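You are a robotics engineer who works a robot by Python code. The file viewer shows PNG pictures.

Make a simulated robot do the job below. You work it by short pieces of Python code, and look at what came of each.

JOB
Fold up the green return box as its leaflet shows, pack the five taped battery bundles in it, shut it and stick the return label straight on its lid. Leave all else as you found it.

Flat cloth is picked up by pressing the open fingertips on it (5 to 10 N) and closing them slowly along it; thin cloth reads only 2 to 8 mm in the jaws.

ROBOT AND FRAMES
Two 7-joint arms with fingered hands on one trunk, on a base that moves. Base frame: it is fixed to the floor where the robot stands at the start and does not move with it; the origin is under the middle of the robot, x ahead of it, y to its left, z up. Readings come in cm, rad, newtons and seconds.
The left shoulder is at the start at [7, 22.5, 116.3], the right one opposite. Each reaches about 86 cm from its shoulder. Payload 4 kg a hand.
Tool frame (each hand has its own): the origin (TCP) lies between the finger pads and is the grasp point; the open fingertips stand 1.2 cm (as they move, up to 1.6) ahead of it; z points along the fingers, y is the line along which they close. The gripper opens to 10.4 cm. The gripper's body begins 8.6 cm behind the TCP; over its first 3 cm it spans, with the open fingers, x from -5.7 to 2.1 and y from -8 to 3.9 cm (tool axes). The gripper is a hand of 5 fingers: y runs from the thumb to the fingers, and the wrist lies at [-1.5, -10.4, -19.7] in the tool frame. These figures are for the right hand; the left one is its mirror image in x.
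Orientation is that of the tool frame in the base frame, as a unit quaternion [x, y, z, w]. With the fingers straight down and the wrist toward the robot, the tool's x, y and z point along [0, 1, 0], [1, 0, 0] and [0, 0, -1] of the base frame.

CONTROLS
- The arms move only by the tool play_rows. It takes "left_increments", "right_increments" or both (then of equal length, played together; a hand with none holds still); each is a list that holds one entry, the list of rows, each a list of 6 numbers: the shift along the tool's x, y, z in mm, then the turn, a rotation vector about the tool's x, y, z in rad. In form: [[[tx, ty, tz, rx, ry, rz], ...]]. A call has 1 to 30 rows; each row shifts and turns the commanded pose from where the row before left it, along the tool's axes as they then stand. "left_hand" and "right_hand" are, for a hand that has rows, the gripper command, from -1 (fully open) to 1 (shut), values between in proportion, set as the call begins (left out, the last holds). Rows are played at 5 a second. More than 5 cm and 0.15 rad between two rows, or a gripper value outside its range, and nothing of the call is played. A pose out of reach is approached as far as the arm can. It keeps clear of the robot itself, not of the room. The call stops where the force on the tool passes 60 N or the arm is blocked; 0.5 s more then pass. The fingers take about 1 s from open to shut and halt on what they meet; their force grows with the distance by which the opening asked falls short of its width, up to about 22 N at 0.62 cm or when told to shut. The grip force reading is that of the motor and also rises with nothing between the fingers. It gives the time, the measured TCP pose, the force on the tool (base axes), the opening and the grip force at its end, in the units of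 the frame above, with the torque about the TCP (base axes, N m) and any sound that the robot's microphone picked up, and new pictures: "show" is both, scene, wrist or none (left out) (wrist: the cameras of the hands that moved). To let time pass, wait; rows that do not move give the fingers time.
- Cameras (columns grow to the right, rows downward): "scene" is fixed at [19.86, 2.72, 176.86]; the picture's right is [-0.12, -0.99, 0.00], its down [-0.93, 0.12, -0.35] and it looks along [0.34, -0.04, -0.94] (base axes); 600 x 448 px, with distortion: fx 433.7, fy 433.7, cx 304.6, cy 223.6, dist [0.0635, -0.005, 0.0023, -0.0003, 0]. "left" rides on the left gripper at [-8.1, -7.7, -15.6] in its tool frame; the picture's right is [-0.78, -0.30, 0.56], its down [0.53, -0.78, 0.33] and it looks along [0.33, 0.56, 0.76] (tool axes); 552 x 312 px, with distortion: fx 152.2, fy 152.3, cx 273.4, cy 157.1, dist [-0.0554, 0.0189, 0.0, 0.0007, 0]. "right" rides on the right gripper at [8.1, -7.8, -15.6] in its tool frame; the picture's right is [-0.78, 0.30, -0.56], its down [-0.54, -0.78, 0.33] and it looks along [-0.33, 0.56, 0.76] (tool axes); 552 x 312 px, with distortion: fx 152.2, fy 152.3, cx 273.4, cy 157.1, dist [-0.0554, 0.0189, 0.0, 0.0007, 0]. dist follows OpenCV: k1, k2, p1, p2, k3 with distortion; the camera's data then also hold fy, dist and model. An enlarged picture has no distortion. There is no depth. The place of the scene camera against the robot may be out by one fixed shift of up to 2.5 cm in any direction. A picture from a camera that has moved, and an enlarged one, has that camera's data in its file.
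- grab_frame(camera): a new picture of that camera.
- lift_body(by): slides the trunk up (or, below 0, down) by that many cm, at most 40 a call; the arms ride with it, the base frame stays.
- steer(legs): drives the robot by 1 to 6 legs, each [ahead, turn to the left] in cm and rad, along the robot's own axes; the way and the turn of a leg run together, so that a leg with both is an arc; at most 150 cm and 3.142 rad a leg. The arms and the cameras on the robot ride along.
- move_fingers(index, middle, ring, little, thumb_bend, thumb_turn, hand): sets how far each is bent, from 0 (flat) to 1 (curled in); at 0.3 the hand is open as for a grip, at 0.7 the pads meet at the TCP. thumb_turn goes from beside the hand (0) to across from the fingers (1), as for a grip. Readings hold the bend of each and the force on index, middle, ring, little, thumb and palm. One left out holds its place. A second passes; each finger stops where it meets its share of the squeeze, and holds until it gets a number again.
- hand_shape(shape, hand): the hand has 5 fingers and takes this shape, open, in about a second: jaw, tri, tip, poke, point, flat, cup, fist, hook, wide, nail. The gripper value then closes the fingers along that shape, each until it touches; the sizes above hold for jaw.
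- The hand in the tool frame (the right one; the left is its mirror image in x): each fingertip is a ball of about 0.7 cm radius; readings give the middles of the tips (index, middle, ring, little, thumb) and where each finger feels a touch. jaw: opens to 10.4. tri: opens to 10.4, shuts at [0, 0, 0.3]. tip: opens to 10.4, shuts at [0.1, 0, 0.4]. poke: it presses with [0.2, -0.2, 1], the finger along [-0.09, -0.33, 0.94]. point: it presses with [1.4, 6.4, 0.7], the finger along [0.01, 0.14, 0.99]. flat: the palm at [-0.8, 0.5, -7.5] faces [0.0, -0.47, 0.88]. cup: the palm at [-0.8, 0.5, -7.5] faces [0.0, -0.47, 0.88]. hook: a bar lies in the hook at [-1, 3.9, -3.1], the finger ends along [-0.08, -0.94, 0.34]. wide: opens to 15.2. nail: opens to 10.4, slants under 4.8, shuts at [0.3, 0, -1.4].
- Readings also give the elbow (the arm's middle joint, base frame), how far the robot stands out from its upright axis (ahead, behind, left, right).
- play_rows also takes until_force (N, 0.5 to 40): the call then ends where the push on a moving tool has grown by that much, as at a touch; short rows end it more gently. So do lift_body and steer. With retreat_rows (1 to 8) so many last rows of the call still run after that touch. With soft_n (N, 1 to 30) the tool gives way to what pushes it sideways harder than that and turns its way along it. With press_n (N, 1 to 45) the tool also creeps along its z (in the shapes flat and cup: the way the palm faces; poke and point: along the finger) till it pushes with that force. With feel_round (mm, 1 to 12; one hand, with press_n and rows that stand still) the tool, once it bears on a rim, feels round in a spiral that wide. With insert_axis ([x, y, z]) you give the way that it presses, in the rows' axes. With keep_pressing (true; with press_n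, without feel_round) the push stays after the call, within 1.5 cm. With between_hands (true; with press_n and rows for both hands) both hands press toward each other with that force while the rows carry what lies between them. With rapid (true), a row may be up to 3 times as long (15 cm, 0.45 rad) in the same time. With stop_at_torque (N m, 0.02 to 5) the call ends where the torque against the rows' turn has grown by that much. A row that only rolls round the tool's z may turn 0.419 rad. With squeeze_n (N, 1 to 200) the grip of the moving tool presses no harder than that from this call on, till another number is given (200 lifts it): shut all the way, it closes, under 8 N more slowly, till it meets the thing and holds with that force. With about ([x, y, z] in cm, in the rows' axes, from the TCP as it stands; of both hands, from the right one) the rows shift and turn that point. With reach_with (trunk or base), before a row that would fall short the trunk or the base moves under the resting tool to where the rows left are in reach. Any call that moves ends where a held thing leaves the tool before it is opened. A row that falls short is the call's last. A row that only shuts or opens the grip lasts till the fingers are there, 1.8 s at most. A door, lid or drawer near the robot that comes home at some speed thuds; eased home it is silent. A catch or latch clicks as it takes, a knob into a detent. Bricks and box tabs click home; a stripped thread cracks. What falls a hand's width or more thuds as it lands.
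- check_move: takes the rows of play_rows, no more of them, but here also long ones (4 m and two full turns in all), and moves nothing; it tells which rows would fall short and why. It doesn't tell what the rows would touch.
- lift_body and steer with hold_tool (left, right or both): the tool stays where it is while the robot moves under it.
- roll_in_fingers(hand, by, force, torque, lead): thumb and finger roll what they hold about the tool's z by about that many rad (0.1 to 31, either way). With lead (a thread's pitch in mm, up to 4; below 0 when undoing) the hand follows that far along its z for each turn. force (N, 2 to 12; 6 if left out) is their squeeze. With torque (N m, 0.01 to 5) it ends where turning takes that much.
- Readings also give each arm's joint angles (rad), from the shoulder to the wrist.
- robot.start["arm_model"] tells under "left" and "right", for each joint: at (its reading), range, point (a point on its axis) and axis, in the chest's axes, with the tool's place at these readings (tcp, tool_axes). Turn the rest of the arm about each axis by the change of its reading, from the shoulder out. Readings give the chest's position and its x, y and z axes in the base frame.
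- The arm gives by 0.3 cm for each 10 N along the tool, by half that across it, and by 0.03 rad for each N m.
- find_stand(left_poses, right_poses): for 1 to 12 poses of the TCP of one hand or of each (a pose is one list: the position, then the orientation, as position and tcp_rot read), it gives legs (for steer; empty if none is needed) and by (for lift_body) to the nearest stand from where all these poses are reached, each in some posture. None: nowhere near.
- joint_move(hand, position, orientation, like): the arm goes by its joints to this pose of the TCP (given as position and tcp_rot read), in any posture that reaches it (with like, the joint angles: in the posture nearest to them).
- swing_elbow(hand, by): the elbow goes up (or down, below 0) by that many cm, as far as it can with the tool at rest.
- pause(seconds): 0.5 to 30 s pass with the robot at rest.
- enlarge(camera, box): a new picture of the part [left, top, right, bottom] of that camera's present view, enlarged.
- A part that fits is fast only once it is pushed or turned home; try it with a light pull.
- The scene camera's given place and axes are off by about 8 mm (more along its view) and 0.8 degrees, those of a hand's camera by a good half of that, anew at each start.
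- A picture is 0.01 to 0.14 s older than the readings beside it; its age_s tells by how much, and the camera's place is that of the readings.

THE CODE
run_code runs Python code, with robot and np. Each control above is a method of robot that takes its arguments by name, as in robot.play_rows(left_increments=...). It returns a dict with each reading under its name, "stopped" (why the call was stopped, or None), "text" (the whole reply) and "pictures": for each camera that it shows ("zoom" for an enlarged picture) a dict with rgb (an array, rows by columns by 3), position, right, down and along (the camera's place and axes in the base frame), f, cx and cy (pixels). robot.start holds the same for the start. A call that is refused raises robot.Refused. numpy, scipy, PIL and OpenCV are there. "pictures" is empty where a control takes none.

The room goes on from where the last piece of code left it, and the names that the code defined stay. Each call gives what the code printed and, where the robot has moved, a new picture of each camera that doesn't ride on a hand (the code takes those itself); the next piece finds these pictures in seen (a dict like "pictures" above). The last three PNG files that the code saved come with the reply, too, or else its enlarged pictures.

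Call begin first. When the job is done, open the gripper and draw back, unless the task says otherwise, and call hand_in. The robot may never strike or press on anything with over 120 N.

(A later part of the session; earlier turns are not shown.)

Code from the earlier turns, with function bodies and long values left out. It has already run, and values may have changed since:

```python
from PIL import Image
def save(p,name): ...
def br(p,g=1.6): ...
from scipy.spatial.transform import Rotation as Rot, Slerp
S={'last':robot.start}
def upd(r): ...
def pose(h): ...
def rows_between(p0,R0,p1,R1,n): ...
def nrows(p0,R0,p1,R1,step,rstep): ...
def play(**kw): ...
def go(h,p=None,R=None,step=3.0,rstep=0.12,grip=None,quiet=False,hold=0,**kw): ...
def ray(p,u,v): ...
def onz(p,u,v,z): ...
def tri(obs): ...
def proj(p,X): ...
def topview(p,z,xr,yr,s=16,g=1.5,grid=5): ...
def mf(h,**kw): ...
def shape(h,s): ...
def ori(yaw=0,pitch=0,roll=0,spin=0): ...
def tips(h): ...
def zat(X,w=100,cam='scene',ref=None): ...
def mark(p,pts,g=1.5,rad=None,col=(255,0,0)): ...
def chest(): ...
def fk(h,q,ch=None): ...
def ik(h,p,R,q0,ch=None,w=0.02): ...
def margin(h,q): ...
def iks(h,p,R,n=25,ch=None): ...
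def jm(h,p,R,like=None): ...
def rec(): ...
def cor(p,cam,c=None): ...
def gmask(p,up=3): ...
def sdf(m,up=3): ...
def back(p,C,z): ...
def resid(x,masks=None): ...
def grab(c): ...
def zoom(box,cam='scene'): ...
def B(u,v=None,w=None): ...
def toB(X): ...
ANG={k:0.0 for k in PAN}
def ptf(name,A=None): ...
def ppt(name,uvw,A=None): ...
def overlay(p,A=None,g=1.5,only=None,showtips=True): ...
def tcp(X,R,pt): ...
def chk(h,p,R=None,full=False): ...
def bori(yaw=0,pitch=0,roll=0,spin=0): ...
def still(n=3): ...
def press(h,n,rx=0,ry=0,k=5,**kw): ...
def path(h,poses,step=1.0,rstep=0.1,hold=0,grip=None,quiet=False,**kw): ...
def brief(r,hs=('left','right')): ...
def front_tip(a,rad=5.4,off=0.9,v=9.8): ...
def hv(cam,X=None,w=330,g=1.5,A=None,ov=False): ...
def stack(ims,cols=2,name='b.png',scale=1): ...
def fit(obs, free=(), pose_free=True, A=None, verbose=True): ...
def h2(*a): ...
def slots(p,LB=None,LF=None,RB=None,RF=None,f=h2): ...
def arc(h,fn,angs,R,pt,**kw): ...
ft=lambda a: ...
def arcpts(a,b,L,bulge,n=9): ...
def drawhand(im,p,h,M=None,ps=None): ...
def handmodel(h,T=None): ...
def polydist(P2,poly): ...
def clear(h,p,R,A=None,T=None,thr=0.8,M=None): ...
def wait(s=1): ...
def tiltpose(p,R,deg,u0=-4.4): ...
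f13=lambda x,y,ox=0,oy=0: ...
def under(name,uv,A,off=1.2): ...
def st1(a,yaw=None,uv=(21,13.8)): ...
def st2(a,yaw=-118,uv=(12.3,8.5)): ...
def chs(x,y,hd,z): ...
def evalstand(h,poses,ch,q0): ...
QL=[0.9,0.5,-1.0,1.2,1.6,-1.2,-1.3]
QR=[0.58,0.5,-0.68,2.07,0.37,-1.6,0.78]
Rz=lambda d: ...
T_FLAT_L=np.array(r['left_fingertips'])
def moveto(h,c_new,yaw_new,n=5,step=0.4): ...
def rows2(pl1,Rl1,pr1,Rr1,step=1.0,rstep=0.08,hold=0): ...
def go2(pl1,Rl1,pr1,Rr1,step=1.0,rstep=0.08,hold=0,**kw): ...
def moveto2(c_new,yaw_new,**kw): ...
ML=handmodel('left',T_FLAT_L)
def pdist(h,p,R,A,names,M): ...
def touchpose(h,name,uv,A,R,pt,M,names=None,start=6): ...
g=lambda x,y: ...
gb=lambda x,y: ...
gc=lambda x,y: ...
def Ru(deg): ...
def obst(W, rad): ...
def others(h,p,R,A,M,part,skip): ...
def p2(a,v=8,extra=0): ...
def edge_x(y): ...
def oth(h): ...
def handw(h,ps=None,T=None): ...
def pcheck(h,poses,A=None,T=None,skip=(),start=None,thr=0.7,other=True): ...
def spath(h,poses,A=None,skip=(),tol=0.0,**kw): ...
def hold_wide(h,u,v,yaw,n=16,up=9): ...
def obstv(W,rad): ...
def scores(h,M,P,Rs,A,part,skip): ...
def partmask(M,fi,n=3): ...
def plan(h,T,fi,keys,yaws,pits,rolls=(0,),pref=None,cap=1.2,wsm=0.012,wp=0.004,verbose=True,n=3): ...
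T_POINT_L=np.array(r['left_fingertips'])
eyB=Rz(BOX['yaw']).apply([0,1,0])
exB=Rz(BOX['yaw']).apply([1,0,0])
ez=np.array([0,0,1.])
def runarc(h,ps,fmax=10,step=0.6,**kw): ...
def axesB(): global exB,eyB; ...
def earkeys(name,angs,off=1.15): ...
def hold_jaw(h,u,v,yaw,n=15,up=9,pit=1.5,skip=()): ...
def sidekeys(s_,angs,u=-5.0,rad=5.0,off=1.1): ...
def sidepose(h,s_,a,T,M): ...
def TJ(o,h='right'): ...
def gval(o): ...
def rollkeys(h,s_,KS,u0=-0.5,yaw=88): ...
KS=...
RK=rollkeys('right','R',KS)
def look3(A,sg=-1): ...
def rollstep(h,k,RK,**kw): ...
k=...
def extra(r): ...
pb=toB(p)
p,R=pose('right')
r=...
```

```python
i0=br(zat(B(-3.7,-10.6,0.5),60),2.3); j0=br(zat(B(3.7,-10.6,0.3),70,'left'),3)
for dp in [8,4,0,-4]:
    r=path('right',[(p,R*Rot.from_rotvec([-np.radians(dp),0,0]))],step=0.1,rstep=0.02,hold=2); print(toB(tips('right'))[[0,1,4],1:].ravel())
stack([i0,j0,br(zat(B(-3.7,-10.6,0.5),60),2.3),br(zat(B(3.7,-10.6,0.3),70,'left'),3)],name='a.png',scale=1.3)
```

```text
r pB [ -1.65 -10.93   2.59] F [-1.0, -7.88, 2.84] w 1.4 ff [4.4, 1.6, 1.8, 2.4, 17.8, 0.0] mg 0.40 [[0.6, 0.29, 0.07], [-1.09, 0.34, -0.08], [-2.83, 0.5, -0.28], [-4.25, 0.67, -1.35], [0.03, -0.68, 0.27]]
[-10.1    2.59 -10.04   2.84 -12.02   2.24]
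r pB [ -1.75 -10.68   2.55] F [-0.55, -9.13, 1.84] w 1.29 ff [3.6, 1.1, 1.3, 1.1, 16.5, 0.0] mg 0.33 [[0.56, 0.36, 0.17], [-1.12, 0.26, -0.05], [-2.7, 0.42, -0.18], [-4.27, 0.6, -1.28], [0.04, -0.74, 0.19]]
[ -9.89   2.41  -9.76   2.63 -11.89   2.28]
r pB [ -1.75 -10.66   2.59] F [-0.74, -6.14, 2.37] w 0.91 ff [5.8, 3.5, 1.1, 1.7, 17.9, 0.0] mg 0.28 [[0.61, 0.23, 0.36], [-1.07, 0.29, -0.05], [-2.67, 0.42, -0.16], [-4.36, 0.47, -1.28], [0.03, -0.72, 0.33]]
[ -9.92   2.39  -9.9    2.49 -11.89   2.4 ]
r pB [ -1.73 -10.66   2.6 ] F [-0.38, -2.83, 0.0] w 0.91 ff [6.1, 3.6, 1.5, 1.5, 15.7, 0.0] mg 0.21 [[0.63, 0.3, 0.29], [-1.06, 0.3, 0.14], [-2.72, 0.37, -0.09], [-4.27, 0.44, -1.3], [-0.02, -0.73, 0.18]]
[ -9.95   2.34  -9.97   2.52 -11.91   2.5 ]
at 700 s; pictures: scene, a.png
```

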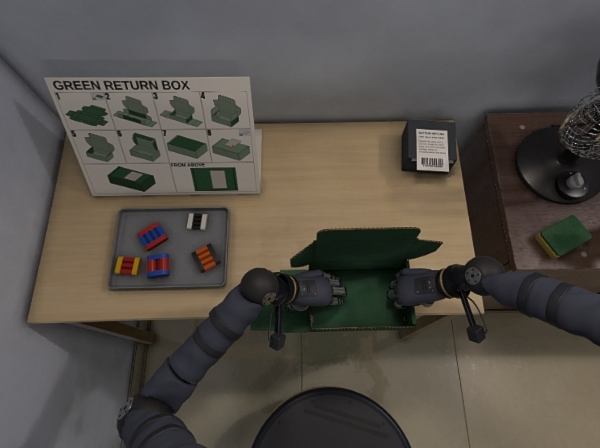

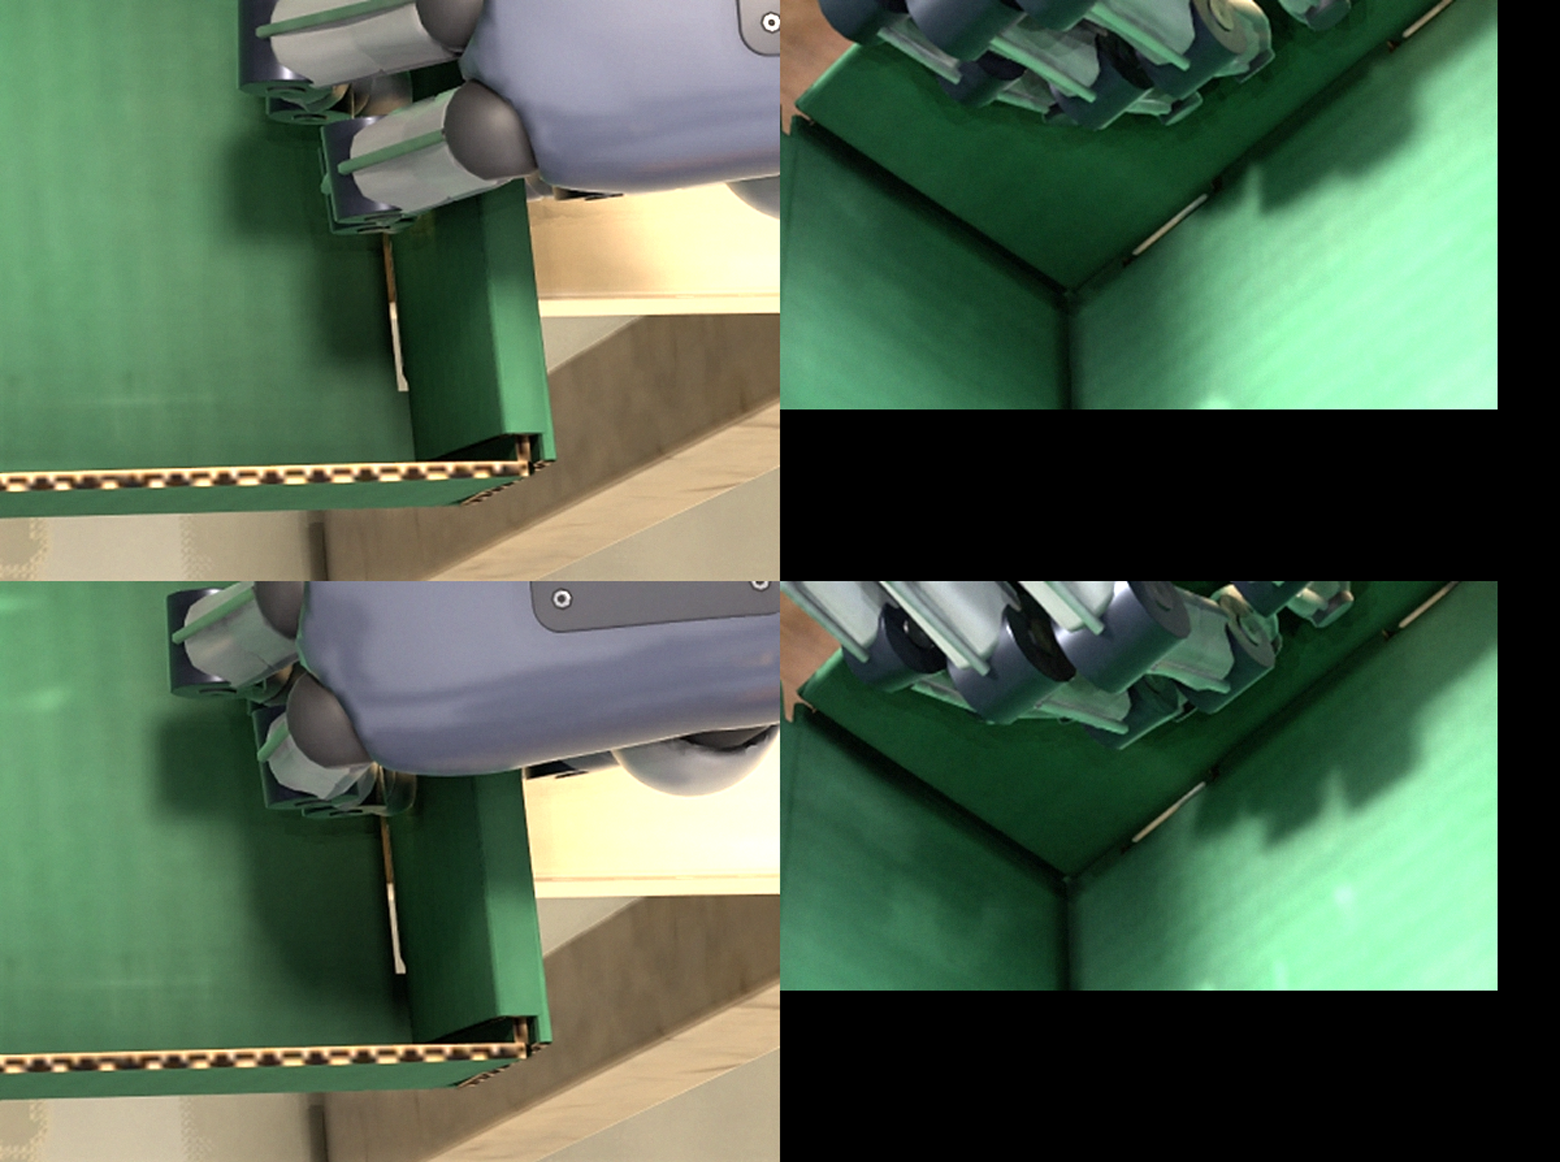

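```python
import re
LOG=[]
def upd(r):
    if 'left_position' in r: S['last']=r
    LOG.append(r['text'])
    for l in r['text'].split('\n'):
        if re.search('click|thud|crack|sound|heard|snap',l): print('SOUND:',l)
    return r
p,R=pose('right')
r=path('right',[(p,bori(88,0))],step=0.1,rstep=0.03,hold=1)
for o in [1.8,3.0]:
    r=play(right_increments=still(4),right_hand=gval(o)); brief(r,('right',))
if max(r['right_finger forces'])<0.5:
    r=path('right',[(pose('right')[0]+ez*7,None),(B(-3,-16,11),bori(70,10))],step=1.0,grip=gval(4))
za=zat(B(0,-9,4),110)
stack([br(za,2),br(zat(B(0,-10.6,2),110,'left'),2.6),br(zat(B(0,-10.6,3),200,'right'),2),br(zat(B(-3.7,-10.6,0.5),60),2.3)],name='a.png',scale=1.3)
```

```text
r pB [ -1.71 -10.74   2.6 ] F [-0.9, -2.9, 0.7] w 0.8 ff [6.1, 4.2, 1.5, 3.1, 17.5, 0.1] mg 0.24 [[0.53, 0.14, 0.26], [-1.16, 0.34, 0.12], [-2.79, 0.38, -0.12], [-4.34, 0.38, -1.18], [-0.06, -0.75, 0.24]]
SOUND: heard: click, click
r pB [ -1.7  -10.68   2.54] F [-0.3, -0.75, 0.21] w 1.78 ff [0.0, 0.1, 0.0, 0.0, 0.1, 0.1] mg 0.24 
  heard click, click
r pB [ -1.7  -10.66   2.55] F [0.27, -0.27, -0.01] w 2.89 ff [0.0, 0.0, 0.0, 0.0, 0.1, 0.0] mg 0.24 
r pB [ -2.92 -15.87  11.13] F [0.1, 0.1, 0.6] w 3.86 ff [0.0, 0.0, 0.0, 0.0, 0.0, 0.0] mg 0.25
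at 712 s; pictures: scene, a.png
```

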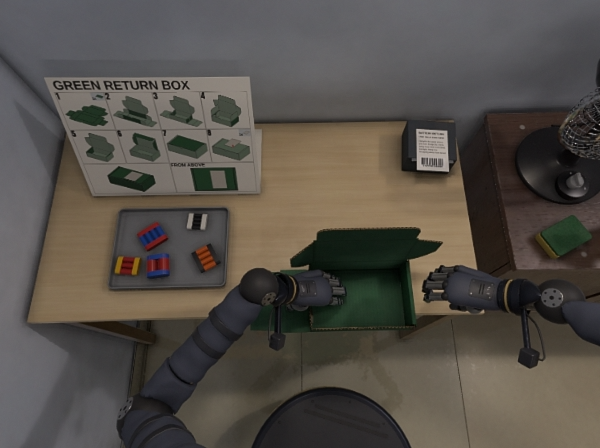

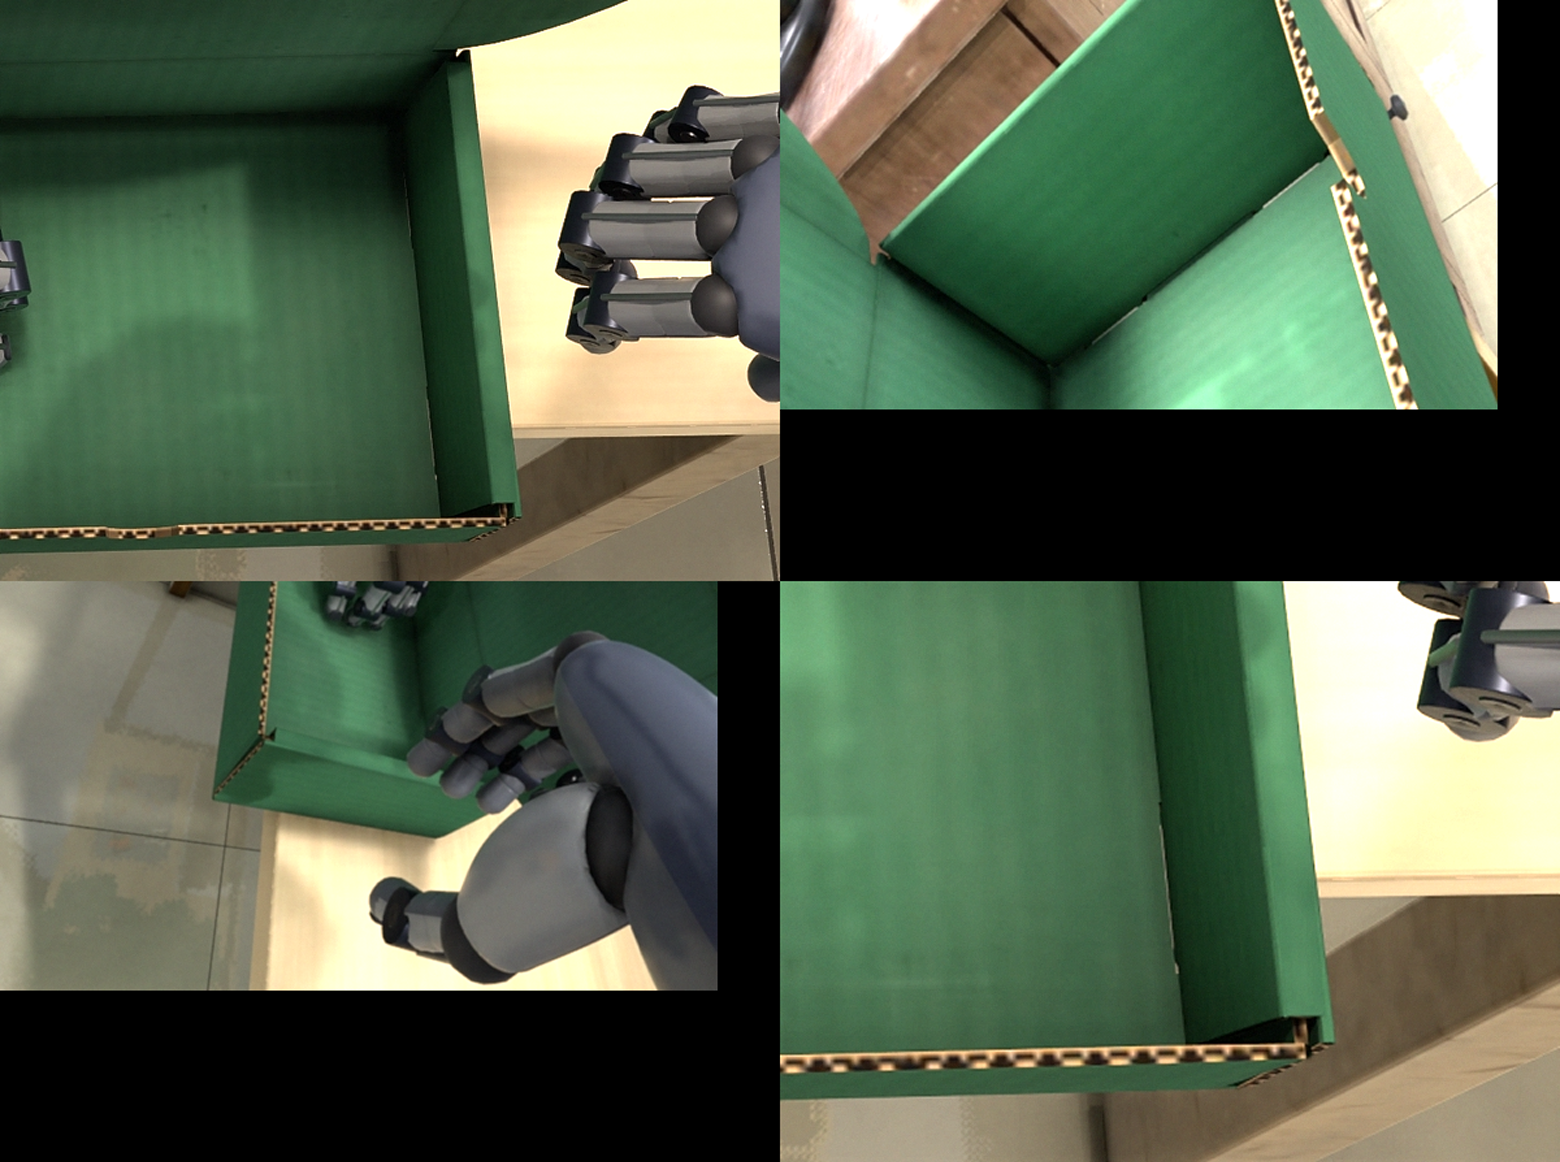

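```python
ANG.update(soR=90,spR=90,siR=90,efR=90,ebR=90)
r=path('left',[(pose('left')[0]+ez*7.5-exB*0.6,None)],step=1.5)
r=spath('left',[(B(-6,17,12),bori(-45,15))],step=2)
za=zat(B(1,2,3),200)
Image.fromarray(overlay(za,g=1.8)).resize((1200,894)).save('a.png')
def mirrorT(T): T=np.array(T).copy(); T[:,0]*=-1; return T
LA=[sidepose('left','L',a,T_FLAT_L,ML)[:2] for a in [0,48,91]]; LA=[(LA[0][0]-exB*4.5,LA[0][1])]+LA
LB=[x[:2] for x in rollkeys('left','L',[KS[i] for i in (0,2,5,10)])]
RH=[(B(-0.9,-1.5,1.1),bori(82,1.5)),(B(-0.9,-10,1.1),bori(82,1.5))]
QL=[0.21,0.47,-0.44,1.96,0.87,-1.3,-0.5]; QR=[0.9,0.6,-0.8,1.5,1.4,-1.2,-1.0]
for x,y,hd in [(-7,-1,-10),(-7,-1,0),(-7,-1,10),(-12,1,-5),(-12,1,5)]:
    ch=chs(x,y,hd,116.3); print(x,hd,evalstand('left',LA,ch,[0.2,0.5,-0.8,2,0.3,-1.2,0.5]),evalstand('left',LB,ch,QL),evalstand('right',RH,ch,QR))
```

```text
l pB [-1.78  9.91  7.91] F [0.7, 0.5, 0.4] w 9.96 ff [0.1, 0.1, 0.0, 0.0, 0.1, 0.0] mg 0.35 
l pB [-4.98 15.39 10.86] F [0.3, -0.4, 0.0] w 9.95 ff [0.1, 0.0, 0.1, 0.0, 0.0, 0.0] mg 0.00 
  left hand out of reach, approached as far as the arm can row 6 (row 6: joint 4 at its end (1 is at the shoulder); short by 0.9 cm and 0.07 rad)
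Traceback (most recent call last):
  File "code87", line 4, in <module>
    r=spath('left',[(B(-6,17,12),bori(-45,15))],step=2)
  File "code62", line 25, in spath
    if any('out of reach' in k for k in r): raise RuntimeError('short')
                                            ^^^^^^^^^^^^^^^^^^^^^^^^^^^
RuntimeError: short
at 717 s; pictures: scene
```

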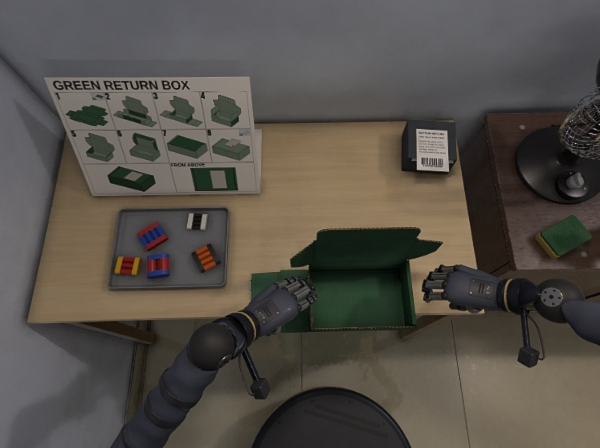

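```python
za=zat(B(1,2,3),200)
Image.fromarray(overlay(za,g=1.8)).resize((1200,894)).save('a.png')
LA=[sidepose('left','L',a,T_FLAT_L,ML)[:2] for a in [0,48,91]]; LA=[(LA[0][0]-exB*4.5,LA[0][1])]+LA
LB=[x[:2] for x in rollkeys('left','L',[KS[i] for i in (0,2,5,10)])]
RH=[(B(-0.9,-1.5,1.1),bori(82,1.5)),(B(-0.9,-10,1.1),bori(82,1.5))]
QL=[0.21,0.47,-0.44,1.96,0.87,-1.3,-0.5]; QR=[0.9,0.6,-0.8,1.5,1.4,-1.2,-1.0]
for x,y,hd in [(-7,-1,-10),(-7,-1,0),(-7,-1,10),(-13,1,-5),(-13,1,5)]:
    ch=chs(x,y,hd,116.3); print(x,hd,evalstand('left',LA,ch,[0.2,0.5,-0.8,2,0.3,-1.2,0.5]),evalstand('left',LB,ch,QL),evalstand('right',RH,ch,QR))
print(S['last']['right_joint angles'],S['last']['right_elbow'])
```

```text
-7 -10 [0.41 0.42 0.24 0.17] [0.6  0.68 0.61 0.58] [0.77 0.76]
-7 0 [0.43 0.46 0.3  0.24] [0.4  0.51 0.52 0.44] [0.62 0.63]
-7 10 [0.46 0.52 0.36 0.31] [0.34 0.45 0.45 0.43] [0.49 0.51]
-13 -5 [0.47 0.52 0.37 0.32] [0.4  0.51 0.53 0.47] [0.86 0.83]
-13 5 [0.53 0.59 0.45 0.41] [0.37 0.48 0.44 0.44] [0.78 0.8 ]
[1.84, 0.691, -2.32, 1.817, -0.424, 0.412, 1.766] [6.94, -52.7, 122.13]
at 717 s; pictures: a.png
```

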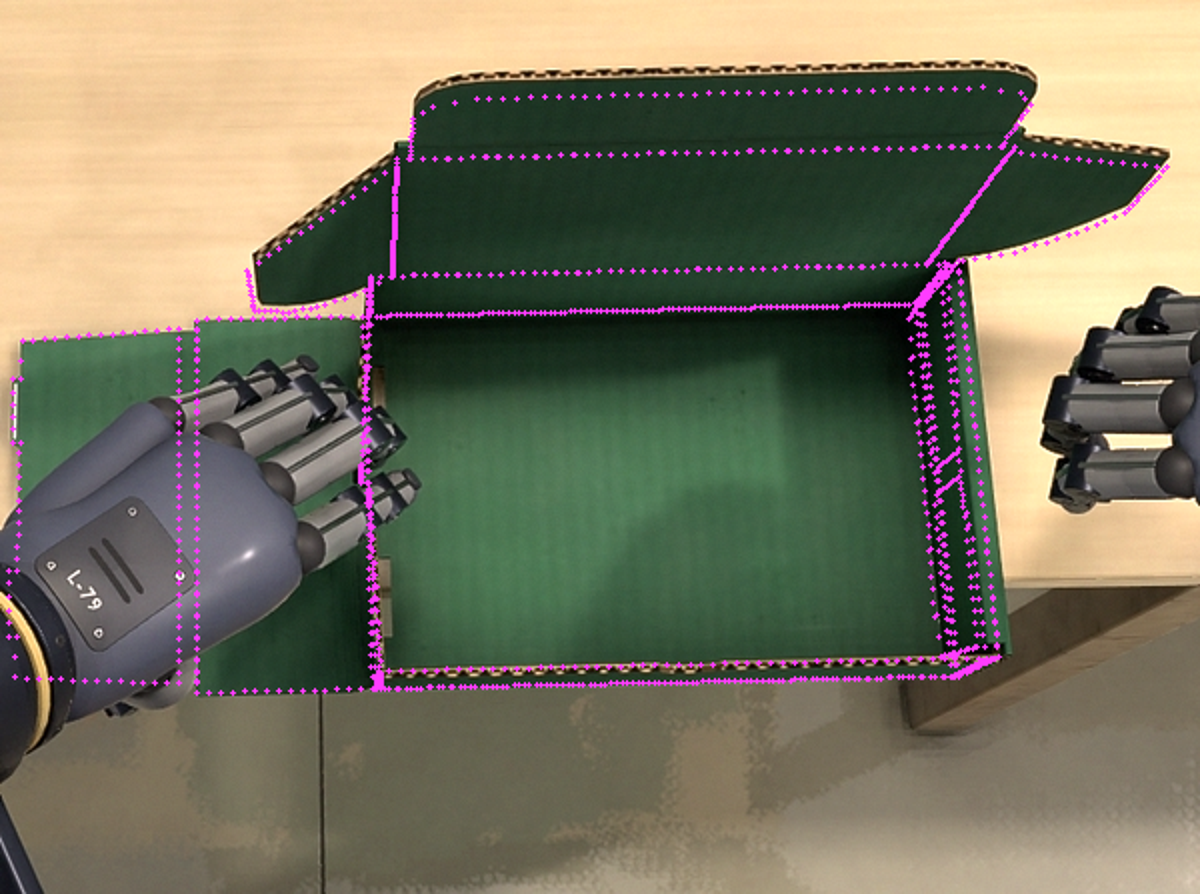

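```python
r=upd(robot.steer(legs=[[-5,0],[0,0.29]],hold_tool='both')); brief(r); print(r['robot x, y, heading'],r['left_joint angles'],r['right_joint angles'],r['right_elbow'])
r=upd(robot.swing_elbow(hand='right',by=-25)); print(r['right_joint angles'],r['right_elbow'])
r=spath('left',[(B(-5,21,13),bori(-50,15))],step=2)
r=shape('left','point')
r=play(right_increments=still(4),right_hand=-1,squeeze_n=200)
r=hold_jaw('right',-0.9,-1.5,82,n=15,up=9); print(r['right_joint angles'],r['right_elbow'])
ANG.update(dL=31,lid=-2)
def dustkeys(name,steps,uv,side=-1):
    keys=[]
    for lid,d,off in steps:
        A=dict(ANG,lid=lid); A[name]=d
        keys.append((under(name,uv,A,side*off),A,[name]))
    return keys
ps=plan('left',T_POINT_L,0,dustkeys('dL',[(-2,31,2.5),(-2,31,0.9),(-10,20,0.9),(-18,5,0.9),(-22,-12,0.9),(-23,-28,0.9)],(20.3,14.7)),range(-60,21,10),[10,20,30,40,50],(-20,0,20),pref=(-10,35,0))
```

```text
l pB [-5.01 15.37 10.88] F [0.3, -0.8, -0.1] w 9.95 ff [0.0, 0.0, 0.0, 0.0, 0.0, 0.0] mg 0.34 
r pB [ -2.94 -15.92  10.91] F [0.6, -0.4, 0.5] w 3.86 ff [0.0, 0.0, 0.1, 0.0, 0.0, 0.1] mg 0.08 
[-11.9, 0.52, -0.087] [0.258, 0.459, -0.354, 2.173, 0.836, -1.34, -0.236] [1.974, 1.07, -2.484, 1.861, -0.494, 0.45, 1.768] [6.57, -52.28, 121.73]
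[0.419, 0.949, -0.426, 1.862, -1.534, 1.171, 2.356] [0.27, -49.4, 98.99]
l pB [-4.98 20.92 13.01] F [-0.7, 0.3, -0.8] w 9.95 ff [0.1, 0.0, 0.1, 0.0, 0.0, 0.0] mg 0.29 
r pB [-0.71 -1.34  2.54] F [0.0, 0.0, -0.5] w 9.63 ff [0.0, 0.1, 0.0, 0.1, 0.0, 0.0] mg 0.61 
right [36.89, -11.95, 77.1] [-2.2, -5.2, 14.9] [0.0, 8.1, 0.1, 0.1, 7.5, 0.0] None
[0.63, 0.538, -0.813, 1.613, -1.883, 1.199, 2.36] [9.74, -39.77, 93.82]
ori [(-10, 40, 0), (-10, 40, 0), (-10, 40, 0), (-10, 40, 0), (-10, 40, 0), (-10, 40, 0)]
clr [3.35 1.78 2.27 2.76 2.96 2.84]
ik [0.13 0.15 0.16 0.18 0.19 0.19]
at 741 s; pictures: scene
```

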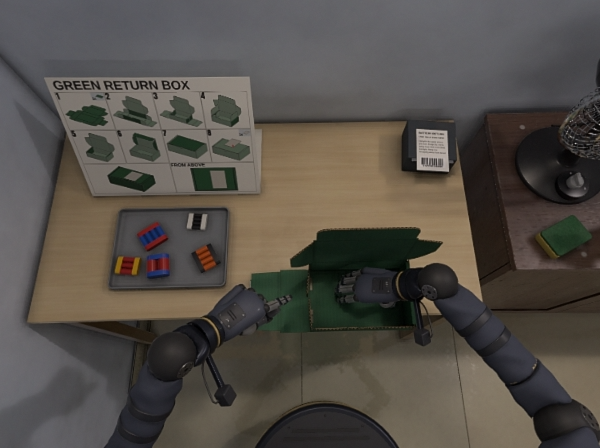

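```python
r=spath('left',[ps[0]],step=1.5)
ok=runarc('left',ps[1:],fmax=6,step=0.5)
za=zat(B(8,8,12),150); i1=overlay(za,dict(ANG,lid=-23,dL=-28),g=1.8)
r=path('left',ps[::-1][1:],step=0.8)
za=zat(B(8,8,12),150)
stack([i1,overlay(za,dict(ANG,lid=-2,dL=0),g=1.8)],name='a.png',scale=1.3)
```

```text
l pB [-1.52 14.89  9.22] F [0.0, 0.9, 0.2] w 0.02 ff [0.0, 0.0, 0.0, 0.0, 0.0, 0.0] mg 0.32 
0 [0.4, -0.9, -0.7] [0.1, 0.1, 0.1, 0.0, 0.0, 0.1] 
1 [-0.1, -0.6, -0.1] [0.3, 0.1, 0.1, 0.0, 0.0, 0.0] 
2 [0.1, -0.6, 1.4] [1.3, 0.1, 0.0, 0.1, 0.0, 0.0] 
3 [-1.4, 0.3, 0.9] [1.7, 0.1, 0.0, 0.1, 0.1, 0.0] 
4 [-1.7, 1.1, 0.5] [2.4, 0.0, 0.1, 0.0, 0.0, 0.0] 
l pB [-1.76 14.97  9.12] F [0.1, -0.3, -0.8] w 9.6 ff [0.0, 0.0, 0.0, 0.0, 0.1, 0.1] mg 0.32
at 758 s; pictures: scene, a.png
```

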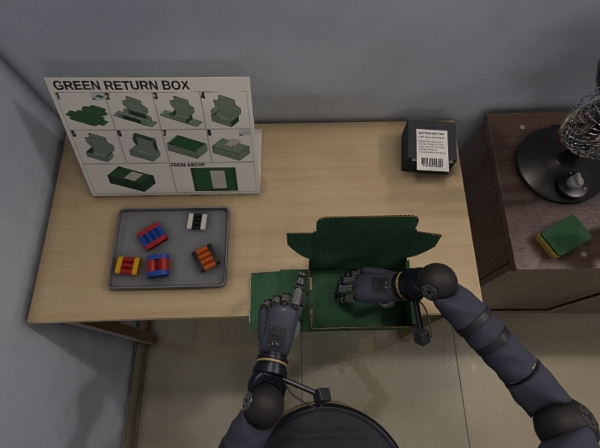

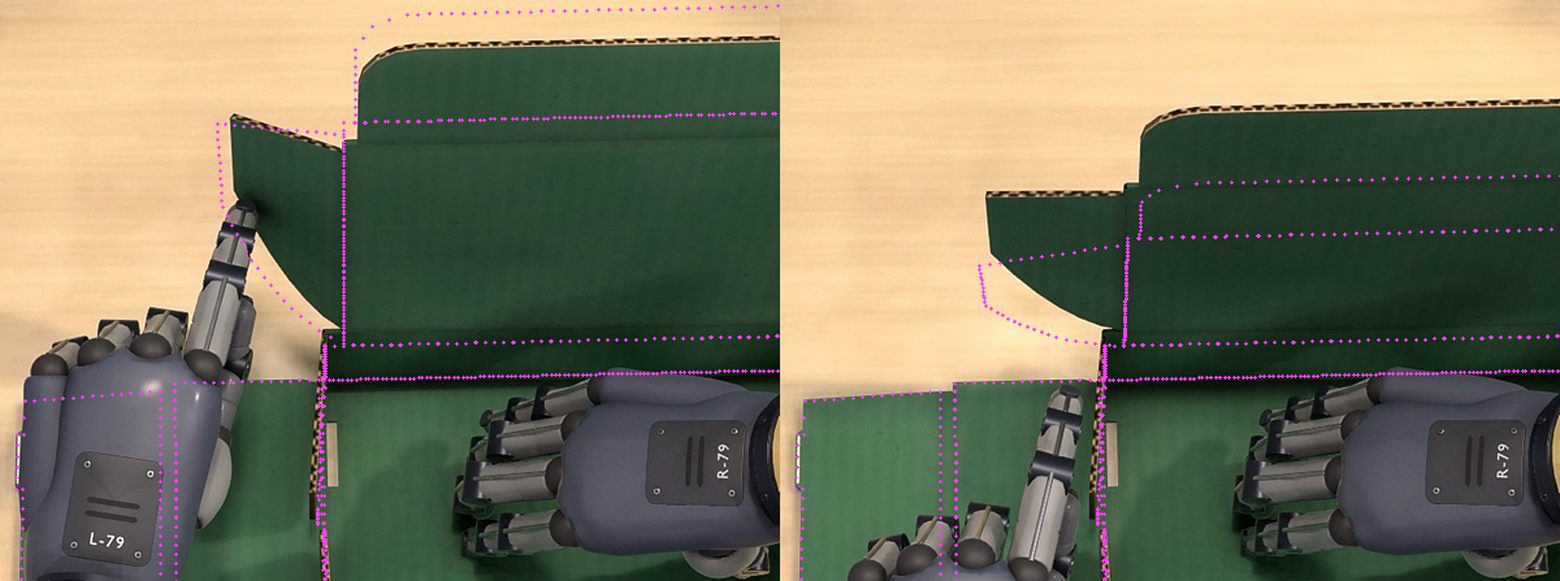

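```python
gg=lambda x,y:f13(x,y,780)
ANG.update(back=85,lid=-5,dL=-8)
fit([(za,'back',(13.55,10.9),gg(1105,330)),(za,'lid',(27.8,10.05),gg(1125,184)),(za,'dL',(25,15.8),gg(986,194)),(za,'dL',(19.8,15.8),gg(990,253))],free=['back','lid','dL'],pose_free=False)
def wallkeys(name,uv,angs):
    keys=[]
    for a,off in angs:
        A=dict(ANG); A[name]=a; keys.append((under(name,uv,A,off),A,[name]))
    return keys
ps=plan('left',T_POINT_L,0,wallkeys('back',(12.3,9),[(84,2.5),(84,1.15),(93,1.1)]),range(-110,-59,10),[0,10,20,30],(-40,-30,-20,0),pref=(-70,15,-20),wp=0.02)
print(chk('left',*ps[0]))
```

```text
box [ 37.83 -10.48  76.17] -5.35 {'back': np.float64(84.1), 'lid': np.float64(-2.3), 'dL': np.float64(-10.9)} res [-0.9  1.   0.4  0.2 -3.7  0.6 -2.  -1.8]
ori [(-90, 30, -30), (-90, 30, -30), (-90, 30, -30)]
clr [1.51 0.51 0.58]
ik [-2.42 -1.57 -1.01]
left hand would fall short: row 6 (row 6: joint 4 at its end (1 is at the shoulder); short by 1.2 cm and 0.122 rad; the last pose is in reach with the trunk moved by -10.0 cm; with reach_with the robot looks for a place from which the rows are in reach)
at 760 s; pictures: scene
```

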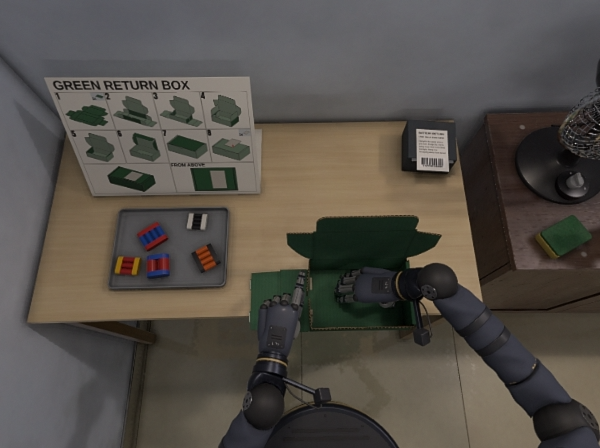

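```python
r=spath('left',[(B(-2,24,10),bori(-45,25)),(B(6,26,7),bori(-70,25,-15))],step=2)
r=path('right',[(pose('right')[0]+ez*1.8,None)],step=1)
r=upd(robot.lift_body(by=-11,hold_tool='both')); brief(r); print(r['chest position'],r['right_joint angles'],r['right_elbow'],r['left_elbow'])
r=hold_jaw('right',-0.9,-1.5,82,n=15,up=1.5)
print(evalstand('left',ps,chest(),S['last']['left_joint angles']))
p,R=ps[0]
r=spath('left',[(p+eyB*10+exB*0.5,R),(p,R)],step=1.2)
r=path('left',[ps[1],ps[2]],step=0.15,until_force=6)
i1=overlay(zat(B(5,5,6),130),dict(ANG,back=90),g=1.8)
r=path('left',[ps[0]],step=0.5)
za=zat(B(5,5,6),130)
stack([i1,overlay(za,dict(ANG,back=90),g=1.8)],name='a.png',scale=1.3)
```

```text
l pB [ 6.17 25.99  6.98] F [-0.4, 0.4, -0.6] w 9.6 ff [0.1, 0.0, 0.0, 0.0, 0.0, 0.0] mg 0.73 
r pB [-1.04 -1.52  2.03] F [0.0, -0.5, 0.7] w 9.6 ff [0.1, 0.1, 0.1, 0.1, 0.1, 0.0] mg 0.61 
l pB [ 6.34 26.02  6.91] F [1.0, -0.6, 0.5] w 9.6 ff [0.0, 0.0, 0.0, 0.1, 0.0, 0.0] mg 0.74 
r pB [-0.9  -1.51  2.12] F [0.0, -0.3, -0.7] w 9.67 ff [0.0, 0.0, 0.1, 0.0, 0.0, 0.1] mg 0.43 
[-11.86, 0.81, 105.65] [0.803, 0.565, -0.75, 1.777, -1.796, 1.403, 2.573] [12.88, -40.72, 86.58] [18.08, 44.74, 92.81]
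r pB [-0.83 -1.39  2.53] F [0.2, -1.0, 0.3] w 9.67 ff [0.0, 0.0, 0.0, 0.0, 0.0, 0.0] mg 0.42 
right [36.67, -11.92, 77.19] [-2.4, -4.1, 15.9] [0.0, 9.2, 0.0, 0.0, 6.5, 0.1] None
[0.28 0.44 0.47]
  clearance {'tray': 0.3}
l pB [ 9.78 24.59  2.24] F [0.4, 0.3, -0.5] w 9.6 ff [0.0, 0.0, 0.0, 0.0, 0.1, 0.0] mg 0.27 
  left hand out of reach, approached as far as the arm can row 6 (row 6: the arm is stretched; short by 0.9 cm and 0.052 rad)
Traceback (most recent call last):
  File "code92", line 8, in <module>
    r=spath('left',[(p+eyB*10+exB*0.5,R),(p,R)],step=1.2)
  File "code62", line 25, in spath
    if any('out of reach' in k for k in r): raise RuntimeError('short')
                                            ^^^^^^^^^^^^^^^^^^^^^^^^^^^
RuntimeError: short
at 775 s; pictures: scene
```

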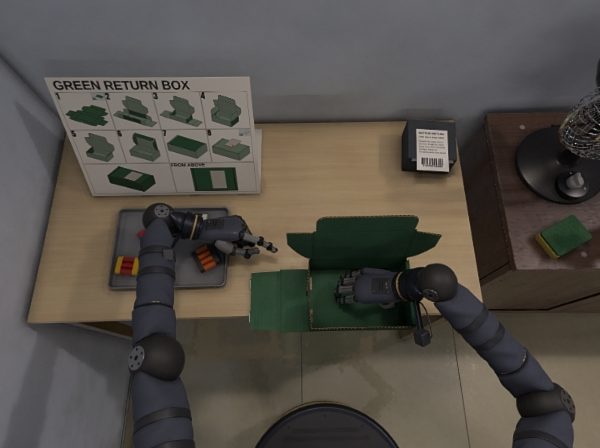

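```python
print(toB(p),chk('left',p,R)[:200])
p1,R1=pose('left')
r=spath('left',[(p+eyB*3+exB*0.2,Slerp([0,1],Rot.concatenate([R1,R]))(0.5)),(p,R)],step=1.2)
r=path('left',[ps[1],ps[2]],step=0.15,until_force=6)
i1=overlay(zat(B(5,5,6),130),dict(ANG,back=90),g=1.8)
r=path('left',[ps[0]],step=0.5)
za=zat(B(5,5,6),130)
stack([i1,overlay(za,dict(ANG,back=90),g=1.8)],name='a.png',scale=1.3)
```

```text
[ 9.9  14.56  1.37] every row is in reach
l pB [ 9.94 14.63  1.34] F [0.0, 0.0, -0.4] w 9.6 ff [0.0, 0.1, 0.1, 0.1, 0.1, 0.1] mg 0.24 
l pB [ 7.78 14.62  1.54] F [2.0, 0.6, 0.3] w 0.01 ff [1.6, 0.1, 0.0, 0.0, 0.1, 0.0] mg 0.48 [[-1.8, 6.18, 0.28], None, None, None, None]
l pB [ 9.8  14.49  1.43] F [0.9, -0.3, 0.1] w 9.59 ff [0.1, 0.1, 0.0, 0.1, 0.0, 0.0] mg 0.36
at 787 s; pictures: scene, a.png
```

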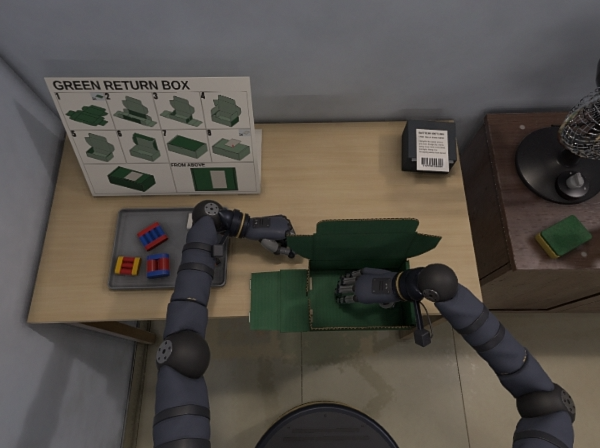

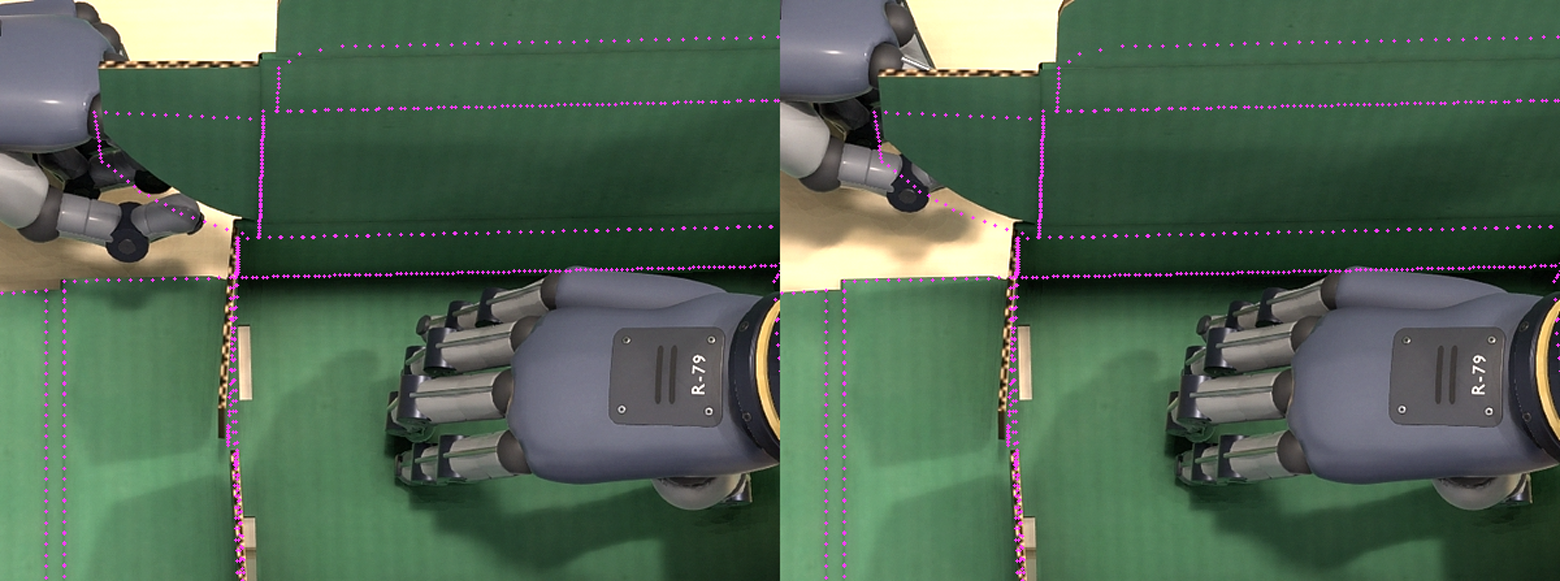

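```python
r=path('left',[ps[1],ps[2]],step=0.4)
p,R=pose('left')
for k in range(5):
    r=path('left',[(p-exB*0.25*(k+1),R)],step=0.25,hold=1,quiet=True)
    z_=zat(B(5,5,6),130); print(k,r['left_contact_force'],r['left_finger forces'],toB(tips('left')[0]))
    if np.linalg.norm(r['left_contact_force'])>6.5: break
i1=overlay(z_,dict(ANG,back=90),g=1.8)
r=path('left',[ps[0]],step=0.5)
za=zat(B(5,5,6),130)
stack([i1,overlay(za,dict(ANG,back=90),g=1.8)],name='a.png',scale=1.3)
```

```text
l pB [ 7.71 14.5   1.72] F [1.6, 0.6, 1.3] w 9.59 ff [1.3, 0.1, 0.0, 0.1, 0.0, 0.0] mg 0.48 [[-1.91, 6.08, 0.22], None, None, None, None]
0 [2.5, 1.3, 0.2] [1.8, 0.0, 0.0, 0.1, 0.1, 0.0] [8.07 9.03 5.14]
1 [3.7, 0.1, 0.5] [2.9, 0.0, 0.0, 0.1, 0.1, 0.0] [7.64 9.17 5.13]
2 [4.1, 0.0, 0.2] [4.1, 0.0, 0.0, 0.0, 0.1, 0.0] [7.65 9.15 5.19]
3 [6.0, 1.3, 0.7] [5.8, 0.0, 0.0, 0.0, 0.1, 0.0] [7.08 9.39 5.2 ]
4 [8.8, 4.4, 0.7] [7.6, 0.1, 0.0, 0.0, 0.0, 0.1] [6.93 9.11 5.19]
l pB [ 9.66 14.32  1.33] F [-0.2, -0.7, -0.1] w 9.59 ff [0.0, 0.1, 0.0, 0.0, 0.1, 0.0] mg 0.30
at 802 s; pictures: scene, a.png
```

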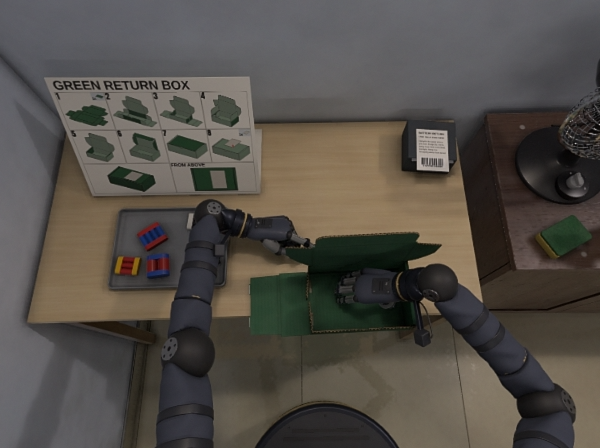

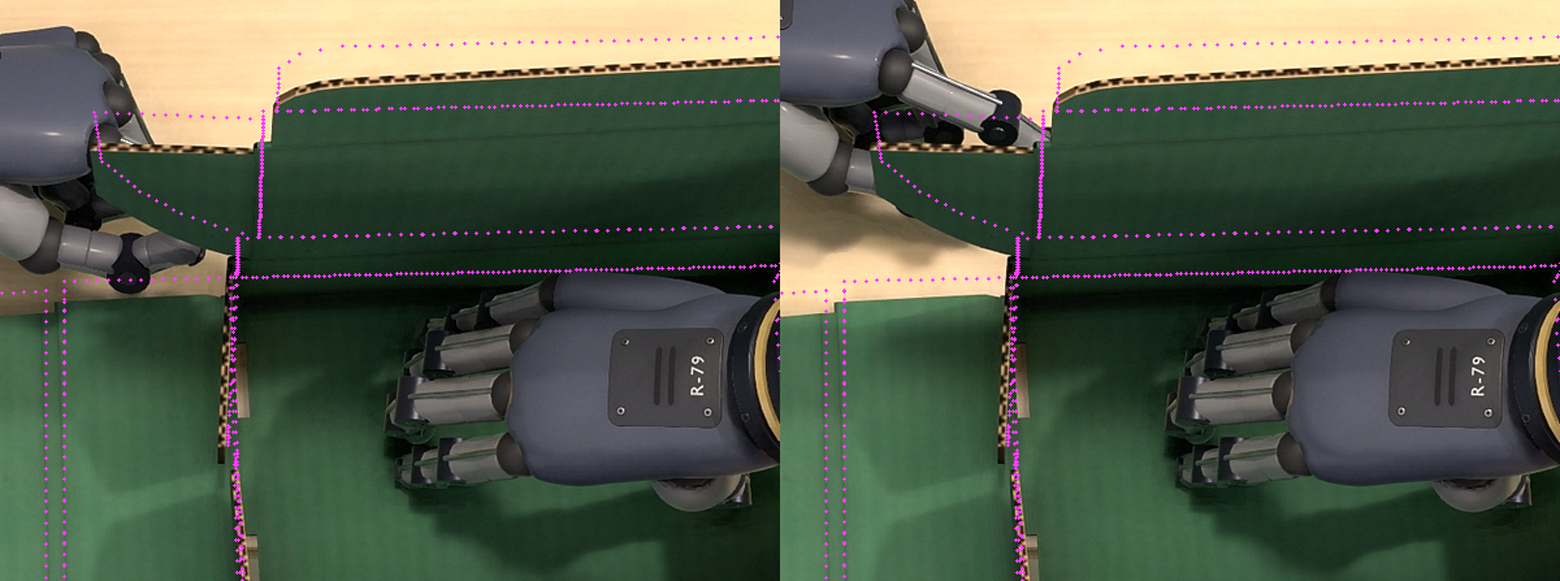

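```python
p,R=pose('left')
r=spath('left',[(p+eyB*4+ez*1,Slerp([0,1],Rot.concatenate([R,bori(-70,25,-15)]))(0.6)),(B(6,26,7),bori(-70,25,-15)),(B(-4,26,11),bori(-45,25))],step=1.5,tol=-0.3)
r=path('right',[(pose('right')[0]+ez*1.8,None)],step=1)
r=upd(robot.lift_body(by=11,hold_tool='both')); print(r['chest position'],r['right_joint angles'],r['left_joint angles'])
r=shape('left','flat'); r=wait(1)
za=zat(B(1,4,3),200)
Image.fromarray(br(za,1.8)).resize((1200,894)).save('a.png')
```

```text
l pB [-3.94 26.09 11.1 ] F [-0.1, -0.2, -0.1] w 9.59 ff [0.1, 0.1, 0.0, 0.0, 0.1, 0.1] mg 0.24 
r pB [-1.04 -1.52  2.07] F [0.5, -0.5, -0.1] w 9.63 ff [0.0, 0.0, 0.0, 0.1, 0.1, 0.1] mg 0.43 
[-11.95, 0.71, 116.73] [0.641, 0.545, -0.815, 1.634, -1.88, 1.211, 2.381] [0.543, 1.299, -0.997, 2.14, 1.044, -0.267, 0.103]
at 814 s; pictures: scene, a.png
```

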